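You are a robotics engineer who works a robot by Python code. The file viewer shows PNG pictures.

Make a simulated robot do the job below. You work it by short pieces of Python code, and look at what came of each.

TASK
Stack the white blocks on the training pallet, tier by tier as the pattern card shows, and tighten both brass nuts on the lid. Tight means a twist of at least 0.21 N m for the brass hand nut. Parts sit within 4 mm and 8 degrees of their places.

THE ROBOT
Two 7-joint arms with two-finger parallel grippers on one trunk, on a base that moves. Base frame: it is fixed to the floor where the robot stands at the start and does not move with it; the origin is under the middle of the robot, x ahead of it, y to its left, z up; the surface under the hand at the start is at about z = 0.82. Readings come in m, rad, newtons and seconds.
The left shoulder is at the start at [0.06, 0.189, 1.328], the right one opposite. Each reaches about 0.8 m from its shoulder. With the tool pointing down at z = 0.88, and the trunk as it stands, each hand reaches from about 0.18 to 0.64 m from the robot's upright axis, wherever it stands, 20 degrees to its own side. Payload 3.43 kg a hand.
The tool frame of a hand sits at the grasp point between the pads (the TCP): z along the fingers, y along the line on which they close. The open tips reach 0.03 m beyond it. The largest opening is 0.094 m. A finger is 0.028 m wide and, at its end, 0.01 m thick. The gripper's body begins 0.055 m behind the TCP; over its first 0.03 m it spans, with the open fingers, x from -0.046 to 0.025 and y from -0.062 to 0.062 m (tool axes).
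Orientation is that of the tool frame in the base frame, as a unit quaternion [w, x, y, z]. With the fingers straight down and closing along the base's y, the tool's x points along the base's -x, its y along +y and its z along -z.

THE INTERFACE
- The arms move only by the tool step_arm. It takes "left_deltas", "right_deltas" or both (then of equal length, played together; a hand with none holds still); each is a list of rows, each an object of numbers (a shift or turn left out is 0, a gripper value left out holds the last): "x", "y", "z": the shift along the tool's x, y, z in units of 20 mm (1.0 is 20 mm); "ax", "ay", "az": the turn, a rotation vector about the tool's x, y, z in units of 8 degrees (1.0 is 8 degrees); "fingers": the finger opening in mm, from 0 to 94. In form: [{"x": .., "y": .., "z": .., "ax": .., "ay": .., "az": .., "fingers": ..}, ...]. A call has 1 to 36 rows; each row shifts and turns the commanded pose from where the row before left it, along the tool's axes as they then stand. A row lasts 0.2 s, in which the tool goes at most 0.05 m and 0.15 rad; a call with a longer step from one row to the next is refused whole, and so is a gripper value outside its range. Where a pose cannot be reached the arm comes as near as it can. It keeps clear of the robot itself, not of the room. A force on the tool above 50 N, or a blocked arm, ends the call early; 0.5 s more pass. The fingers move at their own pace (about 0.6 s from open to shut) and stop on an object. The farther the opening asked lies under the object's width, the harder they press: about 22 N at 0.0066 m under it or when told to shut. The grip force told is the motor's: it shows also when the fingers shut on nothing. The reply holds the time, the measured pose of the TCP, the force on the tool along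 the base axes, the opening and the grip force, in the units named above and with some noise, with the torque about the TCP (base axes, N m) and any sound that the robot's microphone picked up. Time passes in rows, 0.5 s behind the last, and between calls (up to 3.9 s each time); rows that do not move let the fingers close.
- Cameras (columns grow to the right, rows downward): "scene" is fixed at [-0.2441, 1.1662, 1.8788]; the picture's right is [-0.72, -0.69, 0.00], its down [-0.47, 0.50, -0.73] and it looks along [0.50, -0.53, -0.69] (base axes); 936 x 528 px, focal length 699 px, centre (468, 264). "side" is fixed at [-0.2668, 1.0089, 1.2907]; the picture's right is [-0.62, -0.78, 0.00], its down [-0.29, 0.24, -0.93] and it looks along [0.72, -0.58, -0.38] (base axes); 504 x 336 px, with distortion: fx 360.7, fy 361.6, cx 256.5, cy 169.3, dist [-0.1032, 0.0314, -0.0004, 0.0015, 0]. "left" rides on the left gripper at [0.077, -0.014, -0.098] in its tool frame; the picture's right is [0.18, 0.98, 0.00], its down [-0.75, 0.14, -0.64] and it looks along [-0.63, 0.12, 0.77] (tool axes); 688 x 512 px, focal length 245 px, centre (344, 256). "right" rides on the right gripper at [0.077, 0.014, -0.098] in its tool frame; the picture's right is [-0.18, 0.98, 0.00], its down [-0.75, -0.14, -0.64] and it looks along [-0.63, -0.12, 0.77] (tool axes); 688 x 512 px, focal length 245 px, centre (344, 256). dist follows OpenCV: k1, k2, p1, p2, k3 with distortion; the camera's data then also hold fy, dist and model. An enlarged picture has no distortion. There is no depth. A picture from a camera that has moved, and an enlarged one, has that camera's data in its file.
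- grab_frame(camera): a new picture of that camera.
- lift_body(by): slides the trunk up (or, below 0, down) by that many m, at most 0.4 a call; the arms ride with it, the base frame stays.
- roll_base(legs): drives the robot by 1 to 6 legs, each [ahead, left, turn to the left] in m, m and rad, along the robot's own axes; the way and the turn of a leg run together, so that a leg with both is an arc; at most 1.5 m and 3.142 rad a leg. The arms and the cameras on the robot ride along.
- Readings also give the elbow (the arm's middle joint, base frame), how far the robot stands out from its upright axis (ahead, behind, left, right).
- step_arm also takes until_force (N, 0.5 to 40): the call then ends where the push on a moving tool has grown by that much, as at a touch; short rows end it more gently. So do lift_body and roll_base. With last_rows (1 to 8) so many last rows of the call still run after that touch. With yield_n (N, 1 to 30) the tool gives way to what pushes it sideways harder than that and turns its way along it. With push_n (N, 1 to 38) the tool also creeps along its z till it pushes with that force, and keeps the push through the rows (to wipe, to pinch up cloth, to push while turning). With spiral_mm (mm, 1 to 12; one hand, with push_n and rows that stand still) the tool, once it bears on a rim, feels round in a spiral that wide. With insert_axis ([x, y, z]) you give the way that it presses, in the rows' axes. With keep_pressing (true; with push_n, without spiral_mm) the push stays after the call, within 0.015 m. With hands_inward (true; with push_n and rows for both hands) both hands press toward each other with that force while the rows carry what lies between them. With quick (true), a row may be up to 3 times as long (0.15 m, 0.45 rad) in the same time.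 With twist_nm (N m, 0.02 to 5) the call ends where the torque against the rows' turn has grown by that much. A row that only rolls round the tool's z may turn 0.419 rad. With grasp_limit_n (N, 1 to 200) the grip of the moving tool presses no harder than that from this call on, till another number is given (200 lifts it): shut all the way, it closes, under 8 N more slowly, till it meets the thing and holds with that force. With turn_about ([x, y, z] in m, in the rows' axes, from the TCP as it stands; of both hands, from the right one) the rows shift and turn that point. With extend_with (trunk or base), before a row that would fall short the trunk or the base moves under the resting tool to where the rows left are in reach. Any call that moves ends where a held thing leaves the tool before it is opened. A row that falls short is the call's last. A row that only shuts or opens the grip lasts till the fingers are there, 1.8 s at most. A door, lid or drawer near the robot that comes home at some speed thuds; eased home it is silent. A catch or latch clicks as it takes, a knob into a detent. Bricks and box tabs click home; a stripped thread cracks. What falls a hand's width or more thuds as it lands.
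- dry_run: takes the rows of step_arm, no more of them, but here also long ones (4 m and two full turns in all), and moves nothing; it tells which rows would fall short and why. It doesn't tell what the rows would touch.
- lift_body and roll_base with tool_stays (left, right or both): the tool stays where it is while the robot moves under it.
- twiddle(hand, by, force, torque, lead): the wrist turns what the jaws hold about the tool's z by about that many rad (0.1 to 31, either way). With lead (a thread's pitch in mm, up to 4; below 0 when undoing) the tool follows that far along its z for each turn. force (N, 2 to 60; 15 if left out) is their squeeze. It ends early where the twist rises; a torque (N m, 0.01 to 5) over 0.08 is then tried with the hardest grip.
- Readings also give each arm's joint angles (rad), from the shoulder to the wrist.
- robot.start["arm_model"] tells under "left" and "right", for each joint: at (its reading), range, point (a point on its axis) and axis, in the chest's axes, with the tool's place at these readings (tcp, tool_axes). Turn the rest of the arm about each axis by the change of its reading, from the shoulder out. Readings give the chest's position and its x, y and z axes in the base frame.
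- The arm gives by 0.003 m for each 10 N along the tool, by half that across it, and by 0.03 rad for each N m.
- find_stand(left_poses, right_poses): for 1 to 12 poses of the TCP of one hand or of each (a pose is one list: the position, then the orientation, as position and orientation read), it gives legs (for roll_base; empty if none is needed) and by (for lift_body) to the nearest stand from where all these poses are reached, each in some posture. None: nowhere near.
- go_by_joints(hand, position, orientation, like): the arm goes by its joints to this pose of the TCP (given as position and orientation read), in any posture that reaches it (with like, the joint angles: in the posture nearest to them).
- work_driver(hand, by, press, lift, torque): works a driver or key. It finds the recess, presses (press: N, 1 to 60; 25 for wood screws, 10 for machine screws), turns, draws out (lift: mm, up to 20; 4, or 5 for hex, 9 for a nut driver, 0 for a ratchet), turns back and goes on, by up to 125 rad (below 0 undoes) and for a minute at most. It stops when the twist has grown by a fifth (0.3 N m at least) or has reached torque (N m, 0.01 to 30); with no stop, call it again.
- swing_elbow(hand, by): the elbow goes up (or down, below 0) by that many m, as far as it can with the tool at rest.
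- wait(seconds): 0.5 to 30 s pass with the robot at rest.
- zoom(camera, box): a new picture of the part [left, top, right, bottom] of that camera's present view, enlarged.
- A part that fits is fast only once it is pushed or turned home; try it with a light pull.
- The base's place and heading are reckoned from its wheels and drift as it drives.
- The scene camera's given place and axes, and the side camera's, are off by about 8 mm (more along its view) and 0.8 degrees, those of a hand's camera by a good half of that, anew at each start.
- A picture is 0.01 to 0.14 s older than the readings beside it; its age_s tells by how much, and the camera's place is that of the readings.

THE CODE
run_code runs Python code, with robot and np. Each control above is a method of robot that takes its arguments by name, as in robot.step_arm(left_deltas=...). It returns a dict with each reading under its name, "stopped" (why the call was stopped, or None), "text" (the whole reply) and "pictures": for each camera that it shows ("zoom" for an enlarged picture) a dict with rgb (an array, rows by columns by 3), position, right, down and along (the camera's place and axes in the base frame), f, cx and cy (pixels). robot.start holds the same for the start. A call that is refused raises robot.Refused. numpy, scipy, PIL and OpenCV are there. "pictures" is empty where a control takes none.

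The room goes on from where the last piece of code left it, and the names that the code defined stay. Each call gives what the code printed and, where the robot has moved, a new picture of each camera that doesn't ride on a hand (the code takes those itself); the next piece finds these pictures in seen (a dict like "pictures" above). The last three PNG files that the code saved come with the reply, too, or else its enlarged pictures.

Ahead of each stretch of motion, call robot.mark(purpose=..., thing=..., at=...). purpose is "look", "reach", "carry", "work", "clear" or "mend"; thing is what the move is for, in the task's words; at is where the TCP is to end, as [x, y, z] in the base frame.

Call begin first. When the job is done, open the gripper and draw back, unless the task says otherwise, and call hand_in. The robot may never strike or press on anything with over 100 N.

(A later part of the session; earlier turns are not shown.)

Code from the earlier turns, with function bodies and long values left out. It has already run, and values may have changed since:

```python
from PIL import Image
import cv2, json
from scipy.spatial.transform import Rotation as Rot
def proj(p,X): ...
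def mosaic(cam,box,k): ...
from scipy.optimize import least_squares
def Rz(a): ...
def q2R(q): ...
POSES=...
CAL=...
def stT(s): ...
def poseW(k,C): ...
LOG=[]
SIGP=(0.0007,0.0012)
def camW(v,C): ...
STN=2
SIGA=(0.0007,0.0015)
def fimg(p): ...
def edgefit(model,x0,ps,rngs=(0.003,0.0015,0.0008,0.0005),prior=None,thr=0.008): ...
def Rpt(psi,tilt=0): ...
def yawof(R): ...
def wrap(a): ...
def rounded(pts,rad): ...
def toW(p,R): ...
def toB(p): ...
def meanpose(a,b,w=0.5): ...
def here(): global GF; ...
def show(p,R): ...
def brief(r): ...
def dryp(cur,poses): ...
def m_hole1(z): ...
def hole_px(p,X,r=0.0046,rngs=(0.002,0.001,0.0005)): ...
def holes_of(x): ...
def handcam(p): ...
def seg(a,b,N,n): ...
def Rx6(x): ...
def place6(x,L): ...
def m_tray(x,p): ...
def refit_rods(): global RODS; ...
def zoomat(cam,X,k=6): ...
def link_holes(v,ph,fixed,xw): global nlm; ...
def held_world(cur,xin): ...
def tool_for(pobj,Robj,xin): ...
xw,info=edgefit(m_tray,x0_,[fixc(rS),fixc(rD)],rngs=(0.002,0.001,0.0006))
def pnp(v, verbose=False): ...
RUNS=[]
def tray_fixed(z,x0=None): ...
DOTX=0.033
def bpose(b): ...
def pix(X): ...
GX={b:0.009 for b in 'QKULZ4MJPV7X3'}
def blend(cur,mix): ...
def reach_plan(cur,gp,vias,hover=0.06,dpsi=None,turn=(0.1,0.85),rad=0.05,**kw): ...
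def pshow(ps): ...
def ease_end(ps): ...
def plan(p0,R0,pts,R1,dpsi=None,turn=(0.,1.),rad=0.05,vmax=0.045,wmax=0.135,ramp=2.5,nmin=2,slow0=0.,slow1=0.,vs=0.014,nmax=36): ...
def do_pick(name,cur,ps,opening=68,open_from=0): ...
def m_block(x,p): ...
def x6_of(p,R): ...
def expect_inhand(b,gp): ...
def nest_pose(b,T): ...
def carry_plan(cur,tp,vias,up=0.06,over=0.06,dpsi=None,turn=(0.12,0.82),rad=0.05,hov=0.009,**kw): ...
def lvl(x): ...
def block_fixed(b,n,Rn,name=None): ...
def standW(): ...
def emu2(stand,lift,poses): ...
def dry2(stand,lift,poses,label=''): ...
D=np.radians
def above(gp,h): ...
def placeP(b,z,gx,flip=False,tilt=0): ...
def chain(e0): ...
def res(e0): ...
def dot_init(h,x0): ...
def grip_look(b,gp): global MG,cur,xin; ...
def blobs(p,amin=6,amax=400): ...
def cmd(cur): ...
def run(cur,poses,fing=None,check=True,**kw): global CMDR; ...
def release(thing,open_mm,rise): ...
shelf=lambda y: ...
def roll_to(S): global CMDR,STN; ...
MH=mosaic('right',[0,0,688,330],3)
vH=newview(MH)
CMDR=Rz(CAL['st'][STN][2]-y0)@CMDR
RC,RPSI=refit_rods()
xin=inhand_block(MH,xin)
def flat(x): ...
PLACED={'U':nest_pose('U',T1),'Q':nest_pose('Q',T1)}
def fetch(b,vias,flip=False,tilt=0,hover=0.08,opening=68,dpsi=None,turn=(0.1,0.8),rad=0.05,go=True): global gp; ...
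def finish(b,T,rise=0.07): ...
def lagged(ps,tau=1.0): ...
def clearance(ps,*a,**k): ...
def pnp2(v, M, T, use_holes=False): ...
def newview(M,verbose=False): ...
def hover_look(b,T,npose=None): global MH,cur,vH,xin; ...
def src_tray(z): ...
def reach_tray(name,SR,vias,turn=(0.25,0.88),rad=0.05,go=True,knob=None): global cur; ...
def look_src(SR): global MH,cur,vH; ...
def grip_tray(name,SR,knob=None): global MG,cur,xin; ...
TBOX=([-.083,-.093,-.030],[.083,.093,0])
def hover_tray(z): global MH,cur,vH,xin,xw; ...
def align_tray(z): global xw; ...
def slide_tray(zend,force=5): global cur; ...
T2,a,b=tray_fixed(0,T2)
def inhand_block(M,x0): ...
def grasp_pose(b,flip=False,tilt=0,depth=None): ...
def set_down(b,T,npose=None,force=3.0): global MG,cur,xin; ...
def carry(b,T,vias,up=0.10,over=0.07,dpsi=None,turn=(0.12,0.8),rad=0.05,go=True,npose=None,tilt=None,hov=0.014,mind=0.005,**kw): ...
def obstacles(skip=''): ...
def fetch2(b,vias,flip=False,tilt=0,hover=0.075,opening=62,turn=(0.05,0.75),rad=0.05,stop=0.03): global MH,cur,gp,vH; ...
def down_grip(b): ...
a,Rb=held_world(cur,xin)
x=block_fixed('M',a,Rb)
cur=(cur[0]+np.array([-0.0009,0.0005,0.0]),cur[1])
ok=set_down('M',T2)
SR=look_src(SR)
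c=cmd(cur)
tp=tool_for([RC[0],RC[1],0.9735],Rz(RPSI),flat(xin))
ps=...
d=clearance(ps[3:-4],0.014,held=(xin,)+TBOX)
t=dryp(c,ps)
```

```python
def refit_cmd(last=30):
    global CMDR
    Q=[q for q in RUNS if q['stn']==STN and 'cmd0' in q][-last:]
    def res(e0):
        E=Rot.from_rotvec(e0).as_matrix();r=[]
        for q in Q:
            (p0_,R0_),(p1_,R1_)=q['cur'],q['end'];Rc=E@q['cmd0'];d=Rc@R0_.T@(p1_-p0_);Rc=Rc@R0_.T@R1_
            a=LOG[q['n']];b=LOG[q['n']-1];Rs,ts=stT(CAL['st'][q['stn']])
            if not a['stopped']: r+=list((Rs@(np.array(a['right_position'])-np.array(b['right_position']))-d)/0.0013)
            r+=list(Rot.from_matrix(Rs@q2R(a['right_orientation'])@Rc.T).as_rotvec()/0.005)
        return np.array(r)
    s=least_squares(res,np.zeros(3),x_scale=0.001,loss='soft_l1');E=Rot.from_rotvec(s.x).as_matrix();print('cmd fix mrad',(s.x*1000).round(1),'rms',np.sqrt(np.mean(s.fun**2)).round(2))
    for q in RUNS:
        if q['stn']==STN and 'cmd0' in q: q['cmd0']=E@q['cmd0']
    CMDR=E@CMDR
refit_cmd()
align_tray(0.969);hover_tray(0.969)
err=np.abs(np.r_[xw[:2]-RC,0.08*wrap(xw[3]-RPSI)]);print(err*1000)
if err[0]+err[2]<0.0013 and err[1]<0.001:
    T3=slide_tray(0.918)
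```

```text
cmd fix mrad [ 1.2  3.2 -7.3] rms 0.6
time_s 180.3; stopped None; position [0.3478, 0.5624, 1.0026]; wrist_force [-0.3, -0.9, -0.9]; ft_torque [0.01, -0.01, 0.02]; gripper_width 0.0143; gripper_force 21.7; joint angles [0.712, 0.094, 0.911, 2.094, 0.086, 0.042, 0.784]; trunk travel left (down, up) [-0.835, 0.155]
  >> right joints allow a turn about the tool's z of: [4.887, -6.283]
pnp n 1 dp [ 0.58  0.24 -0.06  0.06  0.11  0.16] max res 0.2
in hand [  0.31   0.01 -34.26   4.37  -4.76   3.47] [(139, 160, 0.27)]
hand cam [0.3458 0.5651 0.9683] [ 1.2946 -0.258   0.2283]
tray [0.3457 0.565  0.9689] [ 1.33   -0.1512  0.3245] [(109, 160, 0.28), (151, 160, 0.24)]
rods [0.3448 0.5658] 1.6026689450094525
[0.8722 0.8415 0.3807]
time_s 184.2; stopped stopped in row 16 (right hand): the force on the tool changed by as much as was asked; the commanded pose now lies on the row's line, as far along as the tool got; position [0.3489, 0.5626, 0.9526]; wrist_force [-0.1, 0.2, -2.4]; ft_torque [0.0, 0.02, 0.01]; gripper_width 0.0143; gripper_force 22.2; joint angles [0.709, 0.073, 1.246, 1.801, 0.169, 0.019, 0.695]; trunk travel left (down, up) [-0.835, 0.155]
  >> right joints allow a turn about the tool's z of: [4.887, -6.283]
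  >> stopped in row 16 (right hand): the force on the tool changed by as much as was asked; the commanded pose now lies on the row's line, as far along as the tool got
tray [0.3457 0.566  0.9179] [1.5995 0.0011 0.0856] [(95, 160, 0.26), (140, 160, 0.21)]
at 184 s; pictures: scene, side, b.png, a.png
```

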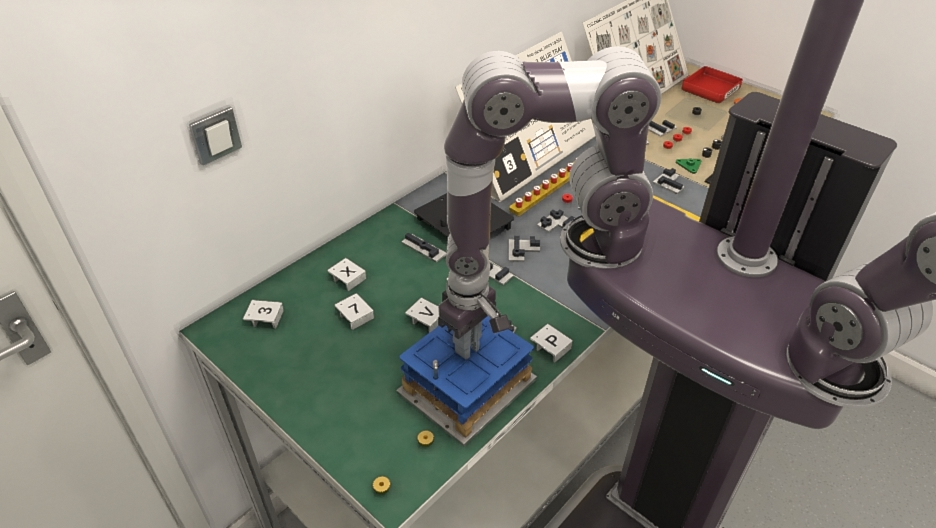

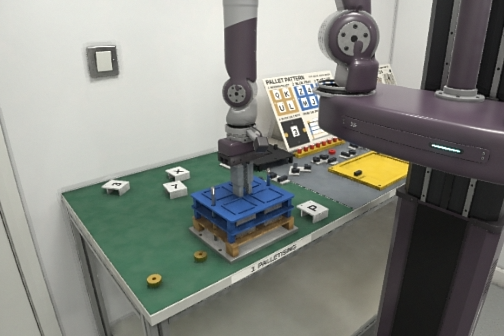

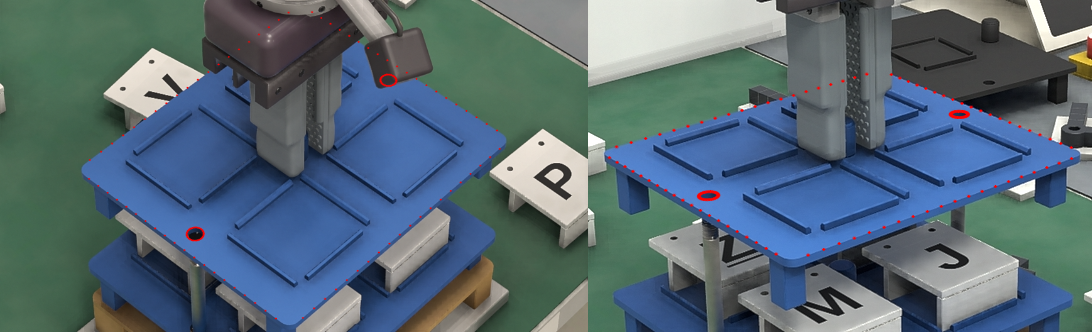

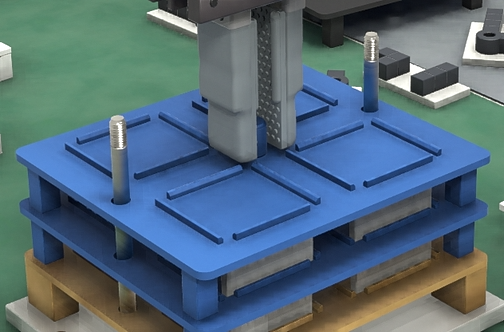

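```python
release('blue tray',30,0.045);TRAYTOP=0.9179
T3,a,b=tray_fixed(0,T3)
for b_ in 'PV7X3': GX[b_]=-0.009
fetch('V',[[0.45,0.53,0.995]],hover=0.10,rad=[0.05,0.05],turn=(0.1,0.8))
carry('V',T3,[],up=0.135,over=0.055,rad=[0.05,0.035],turn=(0.15,0.75),go=False)
```

```text
time_s 185.7; stopped None; position [0.349, 0.5615, 0.9972]; wrist_force [0.4, 0.6, -0.2]; ft_torque [0.02, -0.01, -0.01]; gripper_width 0.0301; gripper_force 0.1; joint angles [0.71, 0.061, 0.988, 2.04, 0.063, 0.051, 0.801]; trunk travel left (down, up) [-0.835, 0.155]
  >> right joints allow a turn about the tool's z of: [4.887, -6.283]
tray [0.3456 0.5652 0.9178] [ 1.5854 -0.0064  0.0014] [(124, 160, 0.26), (144, 160, 0.18)]
clearance [('tray', np.float64(22.0), 'cam', 10.0), ('rods', np.float64(24.0), 'f2', 0.5), ('7', np.float64(93.5), 'f1u', 10.0), ('P', np.float64(141.3), 'cam', 10.0)] rows 11
clearance [('tray', np.float64(22.2), 'cam', 13.0), ('rods', np.float64(24.1), 'f2', 1.0), ('7', np.float64(93.6), 'f1u', 13.0), ('P', np.float64(141.4), 'cam', 13.0)] rows 14
every row is in reach
time_s 189.1; stopped None; position [0.5118, 0.4951, 0.8598]; wrist_force [0.3, -0.1, -0.6]; ft_torque [0.01, 0.0, -0.01]; gripper_width 0.0521; gripper_force 21.8; joint angles [1.272, 0.733, 0.941, 1.398, -0.03, 0.072, 0.201]; trunk travel left (down, up) [-0.835, 0.155]
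  >> left_mean force: [-0.12, -0.01, -0.03]
  >> right_mean force: [0.04, -0.06, -0.05]
  >> right joints allow a turn about the tool's z of: [5.585, -5.934]
at [0.5085 0.499  0.8581] yaw 8.93 zaxis [ 0.9 -1.9] aim [0.5097 0.4987 0.8579]
in hand [  9.07   0.01 -15.46] [ 0.27  0.29 -0.48] [(82, 104, 0.49)]
expected [ 10.06   0.   -15.22] [0.35 0.12 0.03]
clearance [('rods', np.float64(12.8), 'f2u', 10.0), ('tray', np.float64(13.7), 'held', 10.0), ('7', np.float64(67.1), 'held', 0.0), ('P', np.float64(133.4), 'f2', 10.0)] rows 11
clearance [('rods', np.float64(12.9), 'f2u', 13.0), ('tray', np.float64(13.8), 'held', 13.0), ('7', np.float64(67.1), 'held', 0.25), ('P', np.float64(133.5), 'f2', 13.0)] rows 14
every row is in reach
    [0.509 0.499 0.86 ] 9.3
    [0.509 0.499 0.866] 9.3
    [0.509 0.499 0.879] 9.3
    [0.509 0.499 0.903] 9.3
    [0.509 0.499 0.94 ] 7.8
    [0.497 0.501 0.978] 5.4
    [0.464 0.508 0.998] 3.0
    [0.425 0.516 1.005] 1.3
    [0.392 0.523 1.005] 1.3
    [0.379 0.526 0.99 ] 1.3
    [0.378 0.526 0.979] 1.3
    [0.378 0.526 0.972] 1.3
    [0.378 0.526 0.97 ] 1.3
at 189 s; pictures: scene, side, a.png
```

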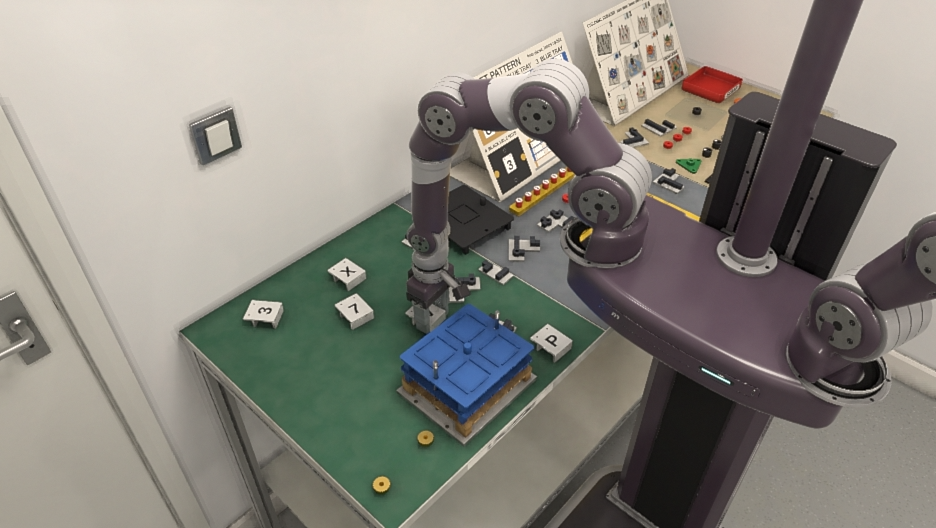

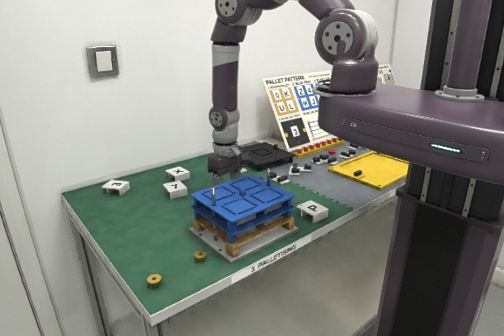

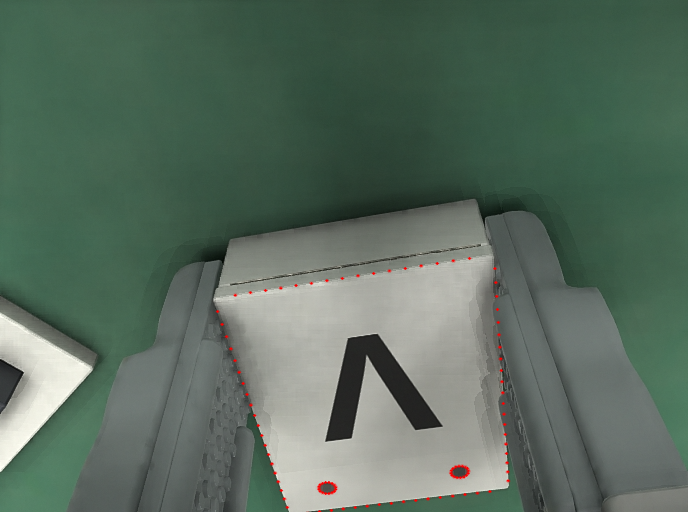

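```python
carry('V',T3,[],up=0.135,over=0.06,rad=[0.05,0.035],turn=(0.15,0.75))
finish('V',T3,rise=0.05)
fetch('7',[],hover=0.12,rad=0.07,turn=(0.1,0.8))
carry('7',T3,[[0.45,0.59,1.015]],up=0.11,over=0.065,rad=[0.06,0.06,0.03],turn=(0.15,0.75),go=False)
```

```text
clearance [('rods', np.float64(12.8), 'f2u', 10.0), ('tray', np.float64(13.7), 'held', 10.0), ('7', np.float64(67.1), 'held', 0.0), ('P', np.float64(133.4), 'f2', 10.0)] rows 11
clearance [('rods', np.float64(12.9), 'f2u', 13.0), ('tray', np.float64(13.9), 'held', 13.0), ('7', np.float64(67.1), 'held', 0.0), ('P', np.float64(133.5), 'f2', 13.0)] rows 14
every row is in reach
time_s 192.0; stopped None; position [0.3816, 0.5244, 0.9704]; wrist_force [0.2, 0.3, 0.4]; ft_torque [-0.02, 0.02, -0.02]; gripper_width 0.0521; gripper_force 22.3; joint angles [0.948, 0.038, 1.168, 1.901, 0.047, 0.037, 0.585]; trunk travel left (down, up) [-0.835, 0.155]
  >> right joints allow a turn about the tool's z of: [5.236, -6.283]
pnp2 dots 2 edges 36 dp [-0.54 -1.17  0.35 -0.39  0.58  0.67]
in hand [  8.75   0.09 -15.17] [ 0.15  0.08 -0.16] [(84, 104, 0.5)]
block - nest (mm) [ 0.85  0.78 14.09] yaw [-0.19  0.16 -0.11] tool [0.3788 0.5268 0.97  ] yaw 1.24 zaxis [-0.9  1.2]
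time_s 194.3; stopped stopped in row 9 (right hand): the force on the tool changed by as much as was asked; the commanded pose now lies on the row's line, as far along as the tool got; position [0.3808, 0.5218, 0.9572]; wrist_force [0.6, -1.7, 3.0]; ft_torque [-0.07, -0.06, -0.01]; gripper_width 0.0521; gripper_force 22.2; joint angles [0.948, 0.065, 1.218, 1.85, 0.059, 0.007, 0.572]; trunk travel left (down, up) [-0.834, 0.156]
  >> right joints allow a turn about the tool's z of: [5.236, -6.283]
  >> stopped in row 9 (right hand): the force on the tool changed by as much as was asked; the commanded pose now lies on the row's line, as far along as the tool got
pnp2 dots 2 edges 33 dp [-0.01  0.44 -1.2  -0.16  0.85  0.68]
in hand [  9.06  -0.04 -15.54] [ 0.25  0.24 -0.37] [(93, 104, 0.47)]
SET feet off (mm) [[-0.28, -0.66, -0.3], [-0.28, -0.77, 0.06]] yaw [-0.14  0.31 -0.43]
time_s 195.9; stopped None; position [0.3802, 0.523, 1.0062]; wrist_force [0.1, 0.4, 0.1]; ft_torque [-0.03, 0.01, 0.01]; gripper_width 0.0617; gripper_force 0.1; joint angles [0.946, -0.073, 1.079, 2.011, 0.0, 0.122, 0.634]; trunk travel left (down, up) [-0.834, 0.156]
  >> right joints allow a turn about the tool's z of: [5.236, -6.283]
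V fixed cams: off nest (mm) [-0.97 -0.37  0.34] deg [-0.12 -0.31 -0.24] [(65, 104, 0.31), (102, 104, 0.37)]
clearance [('rods', np.float64(24.8), 'f2', 0.0), ('V', np.float64(28.0), 'f2', 2.0), ('tray', np.float64(50.8), 'f2', 2.0), ('X', np.float64(74.0), 'f2u', 12.0)] rows 13
clearance [('rods', np.float64(24.8), 'f2', 0.0), ('V', np.float64(27.9), 'f2', 2.75), ('tray', np.float64(50.7), 'f2', 2.75), ('X', np.float64(74.1), 'f2u', 15.0)] rows 16
every row is in reach
time_s 200.3; stopped None; position [0.6282, 0.5945, 0.8564]; wrist_force [0.1, -0.1, -0.8]; ft_torque [-0.04, 0.0, -0.03]; gripper_width 0.0519; gripper_force 21.8; joint angles [1.148, 1.101, 0.635, 0.874, -0.002, 0.531, 0.567]; trunk travel left (down, up) [-0.84, 0.15]
  >> left_mean force: [-0.14, 0.12, 0.1]
  >> right_mean force: [0.07, -0.16, 0.0]
  >> right joints allow a turn about the tool's z of: [2.443, -3.491]
at [0.6249 0.5984 0.8567] yaw -6.58 zaxis [ 0.6 -2.6] aim [0.6232 0.5996 0.8579]
in hand [  7.93  -0.11 -14.47] [ 0.22  0.21 -0.67] [(82, 104, 0.58)]
expected [  7.2    0.   -13.88] [0.13 0.14 0.05]
clearance [('rods', np.float64(10.2), 'held', 13.75), ('tray', np.float64(13.6), 'held', 15.0), ('V', np.float64(31.5), 'held', 13.0), ('X', np.float64(37.1), 'held', 0.25)] rows 16
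clearance [('rods', np.float64(10.2), 'held', 18.0), ('tray', np.float64(13.8), 'held', 18.0), ('V', np.float64(30.2), 'held', 13.5), ('X', np.float64(37.1), 'held', 0.5)] rows 19
every row is in reach
    [0.625 0.598 0.859] -6.5
    [0.625 0.598 0.864] -6.5
    [0.625 0.598 0.875] -6.5
    [0.625 0.598 0.897] -6.5
    [0.62  0.598 0.932] -6.4
    [0.596 0.597 0.964] -5.8
    [0.561 0.595 0.983] -4.4
    [0.523 0.594 0.995] -3.0
    [0.485 0.592 1.005] -1.6
    [0.445 0.592 1.012] -0.2
    [0.406 0.594 1.016] 1.0
    [0.366 0.598 1.018] 1.4
    [0.326 0.601 1.019] 1.4
    [0.299 0.604 1.006] 1.4
    [0.297 0.604 0.987] 1.4
    [0.297 0.604 0.977] 1.4
    [0.297 0.604 0.971] 1.4
    [0.297 0.604 0.969] 1.4
at 200 s; pictures: scene, side, b.png, a.png
```

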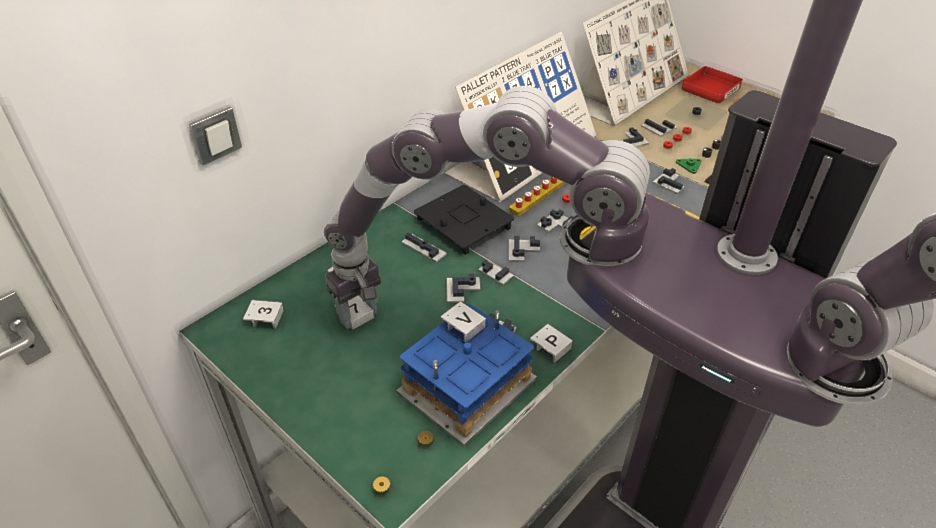

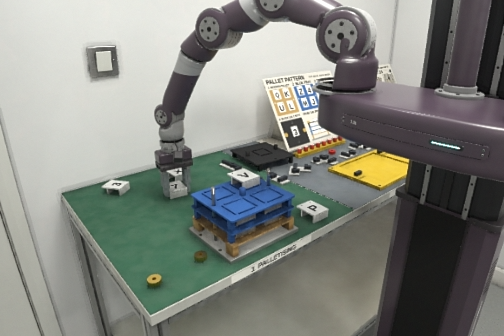

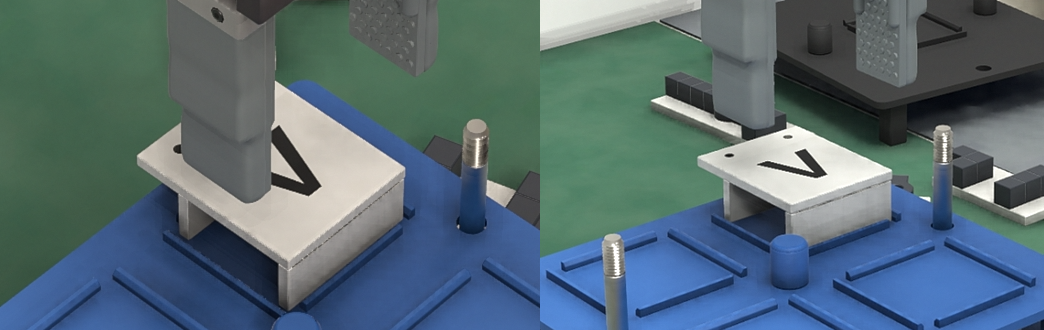

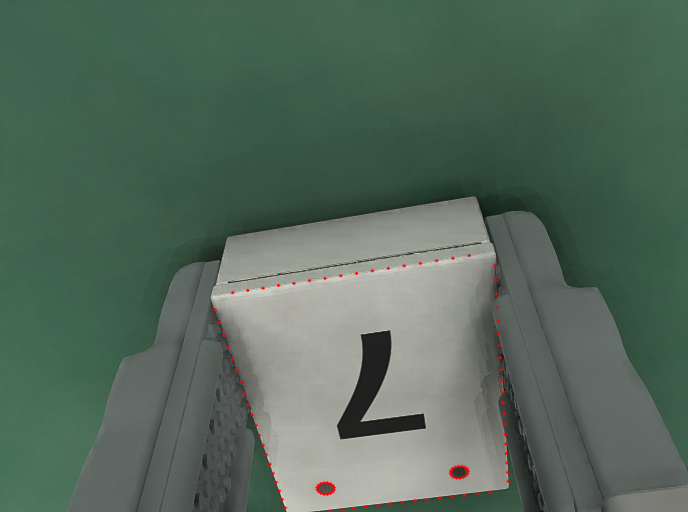

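```python
carry('7',T3,[[0.45,0.59,1.015]],up=0.11,over=0.065,rad=[0.06,0.06,0.03],turn=(0.15,0.75))
finish('7',T3,rise=0.06)
fetch('X',[[0.46,0.58,1.015]],hover=0.09,rad=[0.08,0.055],turn=(0.1,0.8))
carry('X',T3,[[0.48,0.555,1.02],[0.36,0.55,1.02]],up=0.10,over=0.06,rad=[0.06,0.08,0.03,0.025],turn=(0.15,0.75),go=False)
```

```text
clearance [('rods', np.float64(10.2), 'held', 13.75), ('tray', np.float64(13.6), 'held', 15.0), ('V', np.float64(31.5), 'held', 13.0), ('X', np.float64(37.1), 'held', 0.25)] rows 16
clearance [('rods', np.float64(10.2), 'held', 18.0), ('tray', np.float64(13.8), 'held', 18.0), ('V', np.float64(30.2), 'held', 13.5), ('X', np.float64(37.1), 'held', 0.5)] rows 19
every row is in reach
time_s 205.0; stopped None; position [0.299, 0.6018, 0.9715]; wrist_force [0.6, 0.2, -0.7]; ft_torque [-0.02, 0.02, 0.0]; gripper_width 0.0519; gripper_force 22.2; joint angles [0.417, 0.04, 1.203, 1.82, 0.024, 0.079, 1.134]; trunk travel left (down, up) [-0.84, 0.15]
  >> right joints allow a turn about the tool's z of: [4.712, -6.283]
pnp2 dots 2 edges 36 dp [ 1.52  0.13  0.23  0.45  5.92 -1.69]
in hand [  8.47   0.39 -14.76] [-0.63 -0.5   4.64] [(74, 104, 0.35)]
block - nest (mm) [ 0.67  2.27 15.27] yaw [-1.02 -0.6   4.98] tool [0.2968 0.6058 0.9708] yaw 1.19 zaxis [-6.1 -0.1]
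levelling by 5.3
time_s 207.1; stopped stopped in row 8 (right hand): the force on the tool changed by as much as was asked; the commanded pose now lies on the row's line, as far along as the tool got; position [0.2957, 0.5993, 0.9554]; wrist_force [0.2, 1.1, 1.5]; ft_torque [-0.02, 0.0, -0.01]; gripper_width 0.0519; gripper_force 21.8; joint angles [0.349, -0.119, 1.497, 1.632, -0.595, 0.124, 1.801]; trunk travel left (down, up) [-0.843, 0.147]
  >> right joints allow a turn about the tool's z of: [1.396, -6.283]
  >> stopped in row 8 (right hand): the force on the tool changed by as much as was asked; the commanded pose now lies on the row's line, as far along as the tool got
pnp2 dots 1 edges 41 dp [-0.15  0.23  0.67  0.01  0.05 -0.94]
in hand [  8.06  -0.11 -15.89] [0.16 0.   2.51] [(91, 104, 0.55)]
SET feet off (mm) [[-0.91, -1.35, -0.4], [-0.94, -0.69, 1.09]] yaw [ 0.84  0.19 -1.85]
time_s 208.8; stopped None; position [0.2978, 0.6, 1.0167]; wrist_force [-0.3, -0.4, 0.0]; ft_torque [0.02, 0.0, 0.01]; gripper_width 0.0622; gripper_force 0.0; joint angles [0.351, -0.138, 1.161, 1.941, -0.447, 0.162, 1.648]; trunk travel left (down, up) [-0.843, 0.147]
  >> right joints allow a turn about the tool's z of: [1.571, -6.283]
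7 fixed cams: off nest (mm) [-1.96 -1.02  0.31] deg [ 0.63 -0.16 -0.27] [(70, 104, 0.34), (95, 104, 0.34)]
clearance [('rods', np.float64(23.5), 'f1', 1.5), ('V', np.float64(39.9), 'f2', 3.5), ('7', np.float64(43.9), 'f1', 1.5), ('tray', np.float64(62.3), 'f1', 3.5)] rows 16
clearance [('rods', np.float64(23.4), 'f1', 2.25), ('V', np.float64(38.7), 'f2', 4.25), ('7', np.float64(43.7), 'f1', 2.25), ('tray', np.float64(61.1), 'f1', 4.5)] rows 19
every row is in reach
time_s 213.8; stopped None; position [0.7263, 0.5311, 0.8567]; wrist_force [0.9, 0.5, 0.0]; ft_torque [0.01, 0.02, -0.04]; gripper_width 0.0522; gripper_force 22.2; joint angles [1.335, 1.548, 0.061, 0.763, -0.002, 0.77, 0.211]; trunk travel left (down, up) [-0.843, 0.147]
  >> left_mean force: [0.0, 0.09, -0.13]
  >> right_mean force: [-0.22, -0.03, 0.16]
  >> right joints allow a turn about the tool's z of: [2.793, -3.142]
at [0.7225 0.5361 0.857 ] yaw 3.01 zaxis [-0.2 -1.2] aim [0.7232 0.5368 0.8579]
in hand [  8.18   0.02 -15.13] [ 0.25 -0.02 -0.41] [(93, 104, 0.53)]
expected [  9.77   0.   -14.13] [ 0.17  0.07 -0.01]
clearance [('rods', np.float64(8.9), 'held', 14.0), ('tray', np.float64(13.8), 'held', 17.0), ('V', np.float64(15.8), 'held', 15.0), ('7', np.float64(16.5), 'f1', 16.75)] rows 18
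clearance [('rods', np.float64(9.0), 'held', 20.0), ('V', np.float64(13.7), 'held', 15.75), ('tray', np.float64(14.0), 'held', 20.0), ('7', np.float64(16.5), 'f1', 17.75)] rows 21
every row is in reach
    [0.722 0.536 0.859] 3.2
    [0.722 0.536 0.865] 3.2
    [0.722 0.536 0.877] 3.2
    [0.722 0.536 0.901] 3.2
    [0.711 0.537 0.935] 3.2
    [0.681 0.539 0.962] 3.1
    [0.645 0.542 0.977] 2.9
    [0.606 0.545 0.987] 2.6
    [0.568 0.548 0.997] 2.3
    [0.529 0.551 1.007] 2.0
    [0.49  0.553 1.014] 1.8
    [0.45  0.553 1.019] 1.5
    [0.41  0.552 1.02 ] 1.3
    [0.37  0.549 1.02 ] 1.3
    [0.332 0.538 1.018] 1.3
    [0.303 0.526 1.009] 1.3
    [0.299 0.524 0.989] 1.3
    [0.299 0.524 0.978] 1.3
    [0.299 0.524 0.972] 1.3
    [0.299 0.524 0.97 ] 1.3
at 214 s; pictures: scene, side, b.png, a.png
```

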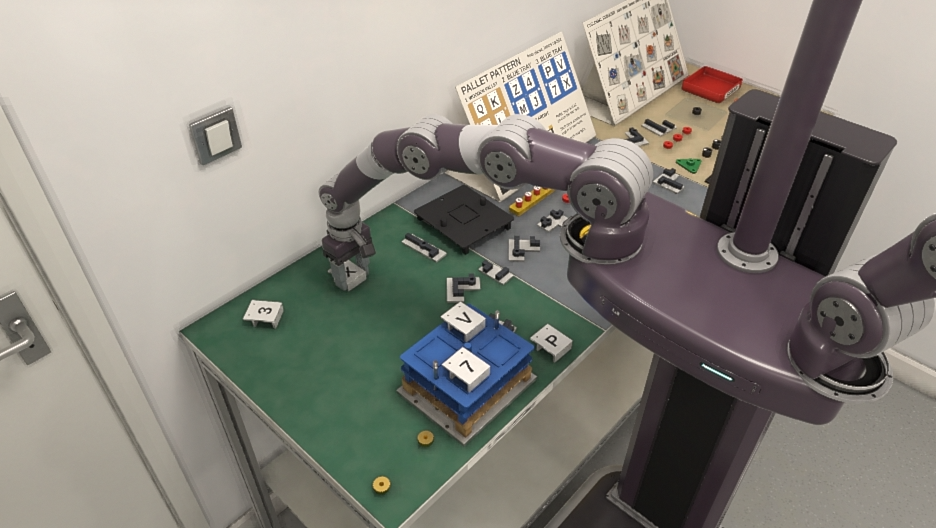

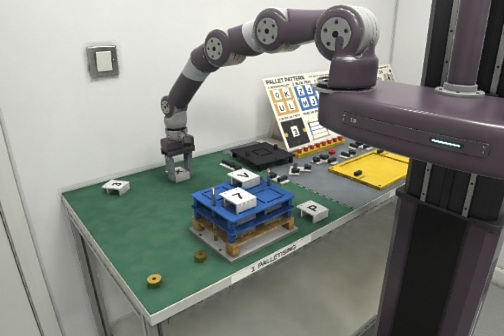

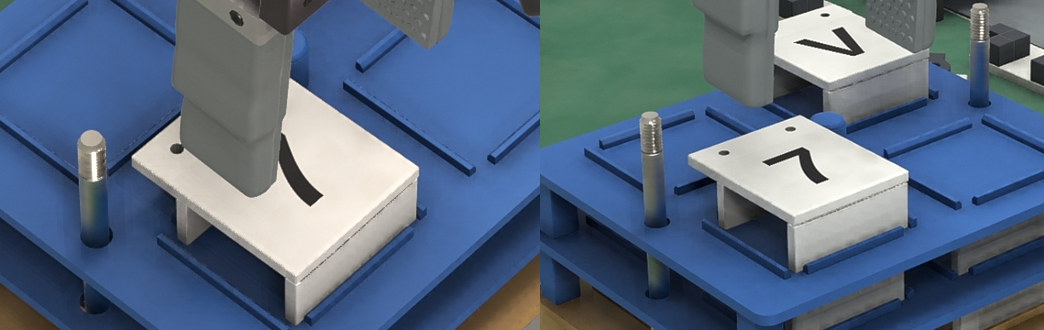

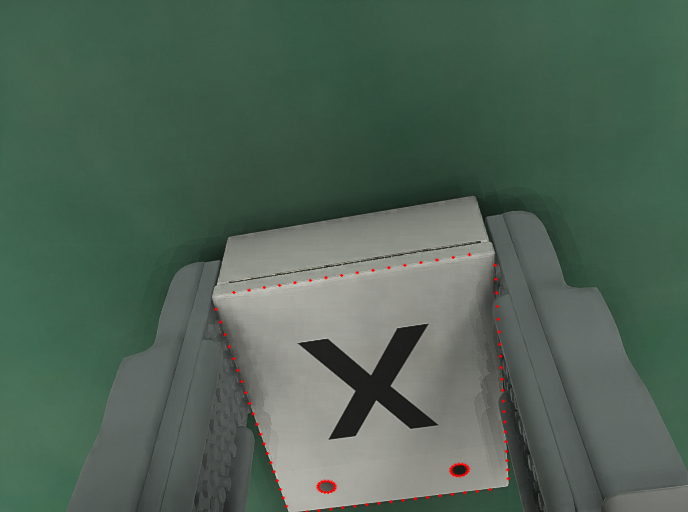

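```python
def inhand_block(M,x0):
    h=handcam(M);fimg(h);x1=dot_init(h,x0);best=None
    for dp_ in (0,0.025,-0.025,0.05,-0.05,0.08,-0.08):
        xs=x1.copy();d0=Rx6(xs)@[DOTX,0,0];xs[5]+=dp_;xs[:3]+=d0-Rx6(xs)@[DOTX,0,0]
        x,info=edgefit(m_block,xs,[h],rngs=(0.001,0.001,0.0006,0.0004),prior=[.01,.003,.003,.01,.01,.04])
        if best is None or info[0][0]>best[1][0][0]: best=(x,info)
        if info[0][0]>=88: break
    x,info=best;print('in hand',(x[:3]*1000).round(2),np.degrees(x[3:]).round(2),info)
    return x
carry('X',T3,[[0.48,0.555,1.02],[0.35,0.55,1.02]],up=0.10,over=0.06,rad=[0.06,0.08,0.03,0.025],turn=(0.15,0.75),vmax=0.032,slow1=0.05,vs=0.016)
hover_look('X',T3)
a,Rb=held_world(cur,xin);x=block_fixed('X',a,Rb)
```

```text
clearance [('rods', np.float64(8.9), 'held', 19.75), ('tray', np.float64(13.8), 'held', 21.0), ('V', np.float64(15.8), 'held', 19.0), ('7', np.float64(16.5), 'f1', 20.75)] rows 22
clearance [('rods', np.float64(9.0), 'held', 24.0), ('tray', np.float64(14.0), 'held', 24.0), ('V', np.float64(15.0), 'held', 19.75), ('7', np.float64(16.5), 'f1', 22.0)] rows 25
every row is in reach
time_s 219.5; stopped None; position [0.3025, 0.5231, 0.9704]; wrist_force [0.5, -0.4, 0.3]; ft_torque [-0.02, 0.02, 0.01]; gripper_width 0.0522; gripper_force 21.9; joint angles [0.644, 0.312, 0.902, 2.258, -0.007, -0.332, 0.937]; trunk travel left (down, up) [-0.843, 0.147]
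  >> right joints allow a turn about the tool's z of: [1.92, -0.175]
pnp2 dots 2 edges 54 dp [ 1.52 -0.01  0.54 -0.19  1.07 -0.95]
in hand [  8.25   0.02 -15.29] [ 0.2   0.05 -0.59] [(80, 104, 0.44)]
block - nest (mm) [ 1.6   1.66 15.11] yaw [ 0.03  0.09 -0.54] tool [0.3001 0.5256 0.9711] yaw 1.42 zaxis [-0.8  0.6]
X fixed cams: off nest (mm) [-0.65 -0.07  0.4 ] deg [ 0.1  -0.18 -0.27] [(50, 104, 0.43), (44, 104, 0.39)]
at 220 s; pictures: scene, side, a.png
```

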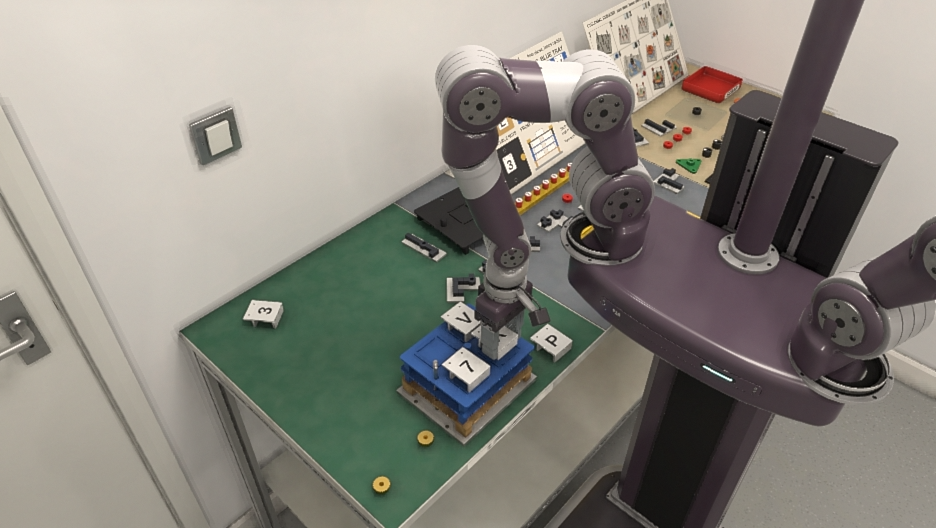

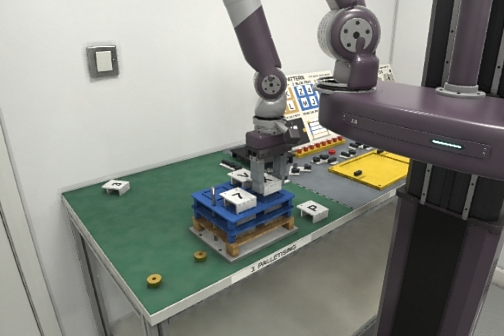

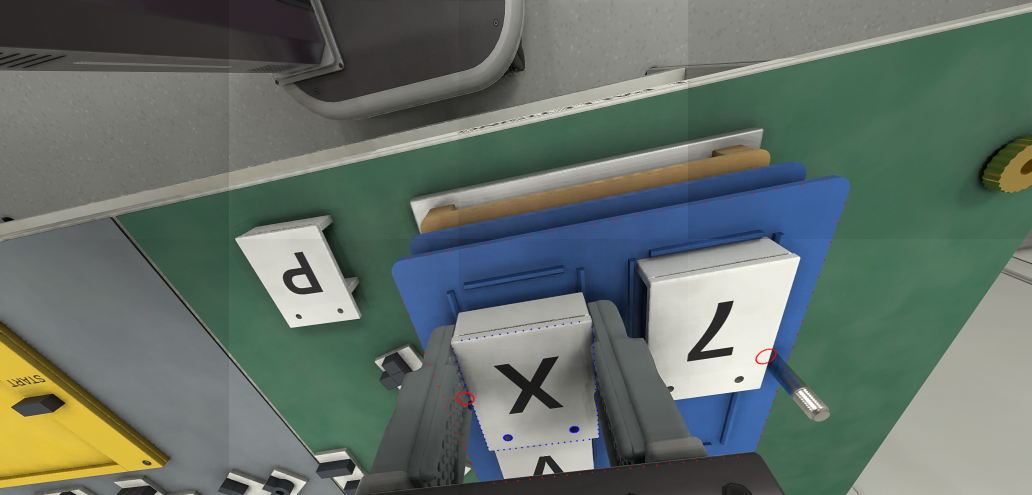

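```python
cur=(cur[0]+np.array([-0.0004,0,0.0]),cur[1])
assert set_down('X',T3)
release('white block X',62,0.058);PLACED['X']=nest_pose('X',T3);block_fixed('X',*PLACED['X'],'b.png')
s0=standW();hd=D(91.7);S3=np.array([s0[0]-0.17*np.cos(hd),s0[1]-0.17*np.sin(hd),s0[2]]);print(s0,S3)
robot.mark(purpose='reach',thing='white block P',at=toB(grasp_pose('P')[0]))
cur=roll_to(S3);print(show(*cur))
def restand(extra=None):
    # new wheel offset from one hand picture
    global MH,vH,cur,CMDR
    MH=mosaic('right',[0,0,688,330],3);vH=newview(MH,True);k=vH['pose'];q_=POSES[k];y0=CAL['st'][STN][2];s_0=CAL['st'][STN].copy()
    dA=np.concatenate([q_['pa']-q_['p'],Rot.from_matrix(q_['Ra']@q_['R'].T).as_rotvec()])
    if extra: extra(vH,MH)
    X=np.array([CAL['P'][n] for n in vH['obs']]).reshape(-1,3);U=np.array(list(vH['obs'].values())).reshape(-1,3);c0=np.r_[standW()[:2],0]
    def res(x):
        d=x[:6];CAL['dp'][k]=d;CAL['st'][STN]=x[6:];e=d-dA
        ds=(stT(x[6:])[0]@c0+stT(x[6:])[1])-(stT(s_0)[0]@c0+stT(s_0)[1])
        return np.concatenate([d[:3]/SIGP[0],d[3:]/SIGP[1],e[:3]/SIGA[0],e[3:]/SIGA[1],ds[:2]/0.002,[(x[8]-s_0[2])/0.002],((proj(camW(vH,CAL),X)-U[:,:2])/U[:,2:]).ravel()])
    s=least_squares(res,np.r_[dA/2,s_0],x_scale=0.001,loss='soft_l1',f_scale=2.5);res(s.x.copy())
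    print('stand offset',(s_0*1000).round(1),'->',(CAL['st'][STN]*1000).round(1),'dp',(s.x[:6]*1000).round(2),'res',np.abs(s.fun[15:]).max().round(1))
    CMDR=Rz(CAL['st'][STN][2]-y0)@CMDR;cur=poseW(k,CAL)
    Image.fromarray(cv2.resize(MH['rgb'],None,fx=0.5,fy=0.5,interpolation=cv2.INTER_AREA)).save('a.png')
def screws(v,M):
    q=camW(v,CAL);b=M['blobs']
    for n in ('y1','y4','s1','s2','s3','s4','n1','n2'):
        uv=proj(q,CAL['P'][n])[0];d=np.hypot(b[:,0]-uv[0],b[:,1]-uv[1]);d[b[:,2]<40]=1e9;i=d.argmin()
        if d[i]<10: v['obs'][n]=(b[i,0],b[i,1],1.5);print(n,b[i,:2]-uv)
restand(screws);print(show(*cur),standW())
```

```text
time_s 221.7; stopped stopped in row 9 (right hand): the force on the tool changed by as much as was asked; the commanded pose now lies on the row's line, as far along as the tool got; position [0.3012, 0.5209, 0.9557]; wrist_force [0.9, 0.4, 1.1]; ft_torque [-0.01, -0.05, 0.03]; gripper_width 0.0522; gripper_force 22.0; joint angles [0.642, 0.367, 0.942, 2.208, -0.002, -0.375, 0.934]; trunk travel left (down, up) [-0.842, 0.148]
  >> right joints allow a turn about the tool's z of: [1.92, -0.175]
  >> stopped in row 9 (right hand): the force on the tool changed by as much as was asked; the commanded pose now lies on the row's line, as far along as the tool got
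pnp2 dots 2 edges 36 dp [ 1.99 -0.67  1.54 -0.77  2.09 -1.93]
in hand [  8.21  -0.01 -15.32] [ 0.23 -0.   -0.35] [(89, 104, 0.42)]
SET feet off (mm) [[2.0, -0.09, 0.02], [1.99, -0.15, 0.32]] yaw [-0.08 -0.08 -0.37]
time_s 223.5; stopped None; position [0.301, 0.5205, 1.0141]; wrist_force [-0.9, 0.4, 0.1]; ft_torque [-0.01, 0.01, -0.01]; gripper_width 0.0621; gripper_force 0.0; joint angles [0.637, 0.157, 0.785, 2.405, 0.0, -0.208, 0.944]; trunk travel left (down, up) [-0.842, 0.148]
  >> right joints allow a turn about the tool's z of: [4.887, -0.175]
X fixed cams: off nest (mm) [-0.05 -0.1   0.46] deg [-0.03 -0.26 -0.2 ] [(70, 104, 0.34), (97, 104, 0.34)]
[0.0243 0.33   1.6001] [0.0293 0.1601 1.6001]
time_s 225.4; stopped None; position [0.3066, 0.3504, 1.0155]; wrist_force [0.4, 0.8, 0.5]; ft_torque [0.01, 0.0, -0.02]; gripper_width 0.0621; gripper_force 0.1; joint angles [0.639, 0.159, 0.785, 2.403, 0.0, -0.208, 0.944]; trunk travel left (down, up) [-0.842, 0.148]
[0.0304, 0.1624, 1.588]
[0.3042 0.3526 1.015 ] yaw 0.92 zaxis [2.6 1.9]
{'Pl': array([1.5, 1.9]), 'Pr': array([1.4, 1.9])}
y1 [0.5978 0.4525]
y4 [0.0975 1.1148]
s1 [1.4592 2.1151]
s2 [2.0096 2.4176]
stand offset [-0.7  0.7  5.1] -> [-1.   0.   5.9] dp [-0.02 -0.04  0.12  0.09  0.6  -0.54] res 0.4
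[0.3036 0.3522 1.0145] yaw 0.99 zaxis [2.7 1.9] [0.0285 0.1626 1.5939]
at 225 s; pictures: scene, side, b.png, a.png
```

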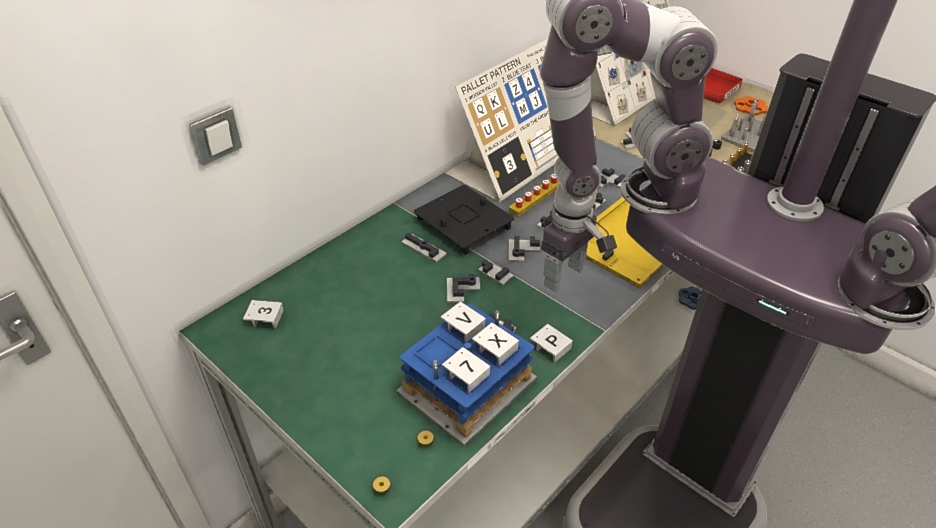

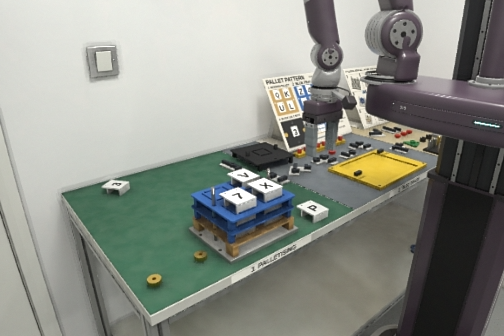

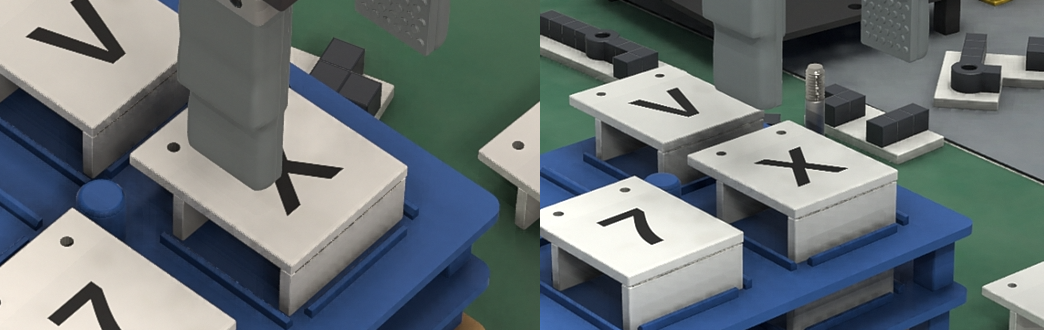

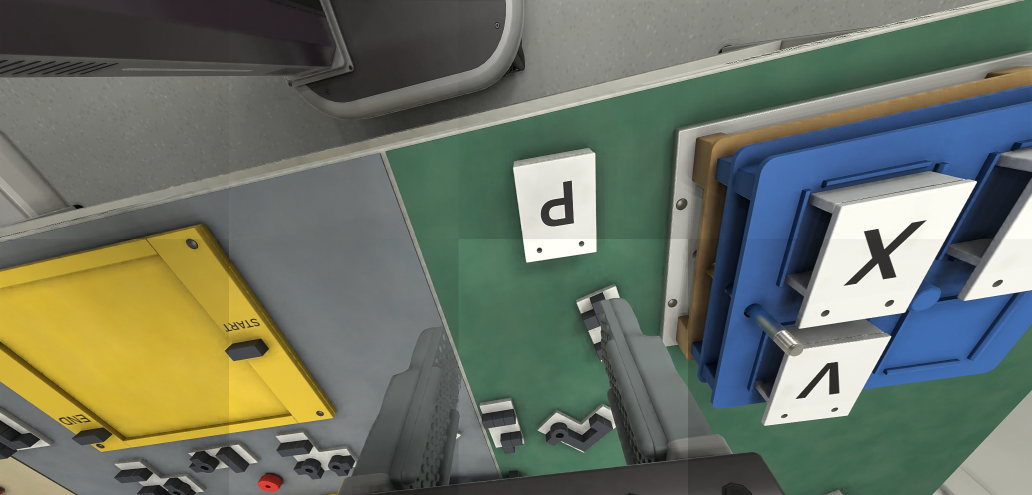

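```python
fetch('P',[],hover=0.08,rad=0.05,turn=(0.0,0.6))
carry('P',T3,[[0.33,0.50,1.025]],up=0.155,over=0.065,rad=[0.05,0.05,0.03],turn=(0.2,0.75),vmax=0.035,slow1=0.03,go=False)
```

```text
clearance [('tray', np.float64(27.8), 'body', 6.0), ('X', np.float64(53.5), 'body', 6.0), ('rods', np.float64(58.7), 'body', 6.0), ('V', np.float64(83.4), 'body', 4.0)] rows 8
clearance [('tray', np.float64(27.8), 'body', 10.0), ('X', np.float64(53.5), 'body', 10.0), ('rods', np.float64(58.7), 'body', 10.0), ('V', np.float64(83.4), 'body', 5.25)] rows 11
every row is in reach
time_s 228.3; stopped None; position [0.2809, 0.3784, 0.8572]; wrist_force [-0.1, 0.6, 0.7]; ft_torque [-0.05, 0.05, -0.02]; gripper_width 0.052; gripper_force 22.0; joint angles [0.412, 0.738, 1.044, 1.822, -0.002, -0.463, 1.208]; trunk travel left (down, up) [-0.842, 0.148]
  >> left_mean force: [-0.09, -0.02, 0.24]
  >> right_mean force: [0.14, 0.18, 0.56]
  >> right joints allow a turn about the tool's z of: [1.745, -4.189]
at [0.2779 0.3805 0.8569] yaw -1.00 zaxis [-0.  -0.3] aim [0.277  0.3796 0.8579]
in hand [  8.67   0.03 -14.99] [ 0.57  0.15 -1.02] [(82, 104, 0.52)]
expected [  8.06   0.   -14.03] [ 0.48  0.02 -0.  ]
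clearance [('tray', np.float64(13.5), 'held', 16.0), ('rods', np.float64(13.7), 'f1u', 16.0), ('7', np.float64(16.1), 'f2', 15.5), ('V', np.float64(16.6), 'f2', 15.5)] rows 17
clearance [('tray', np.float64(13.7), 'held', 19.0), ('rods', np.float64(13.8), 'f1u', 19.0), ('7', np.float64(16.0), 'held', 14.75), ('V', np.float64(16.5), 'f2', 16.5)] rows 20
every row is in reach
    [0.278 0.38  0.859] -0.5
    [0.278 0.38  0.864] -0.5
    [0.278 0.38  0.874] -0.5
    [0.278 0.38  0.894] -0.5
    [0.278 0.38  0.927] -0.5
    [0.278 0.38  0.962] -0.5
    [0.282 0.39  0.995] -0.3
    [0.294 0.417 1.013] 0.0
    [0.307 0.448 1.019] 0.3
    [0.321 0.48  1.022] 0.6
    [0.335 0.512 1.024] 0.9
    [0.349 0.544 1.023] 1.0
    [0.363 0.576 1.022] 1.0
    [0.373 0.599 1.014] 1.0
    [0.376 0.606 0.998] 1.0
    [0.376 0.606 0.986] 1.0
    [0.376 0.606 0.977] 1.0
    [0.376 0.606 0.972] 1.0
    [0.376 0.606 0.97 ] 1.0
at 228 s; pictures: scene, side, a.png
```

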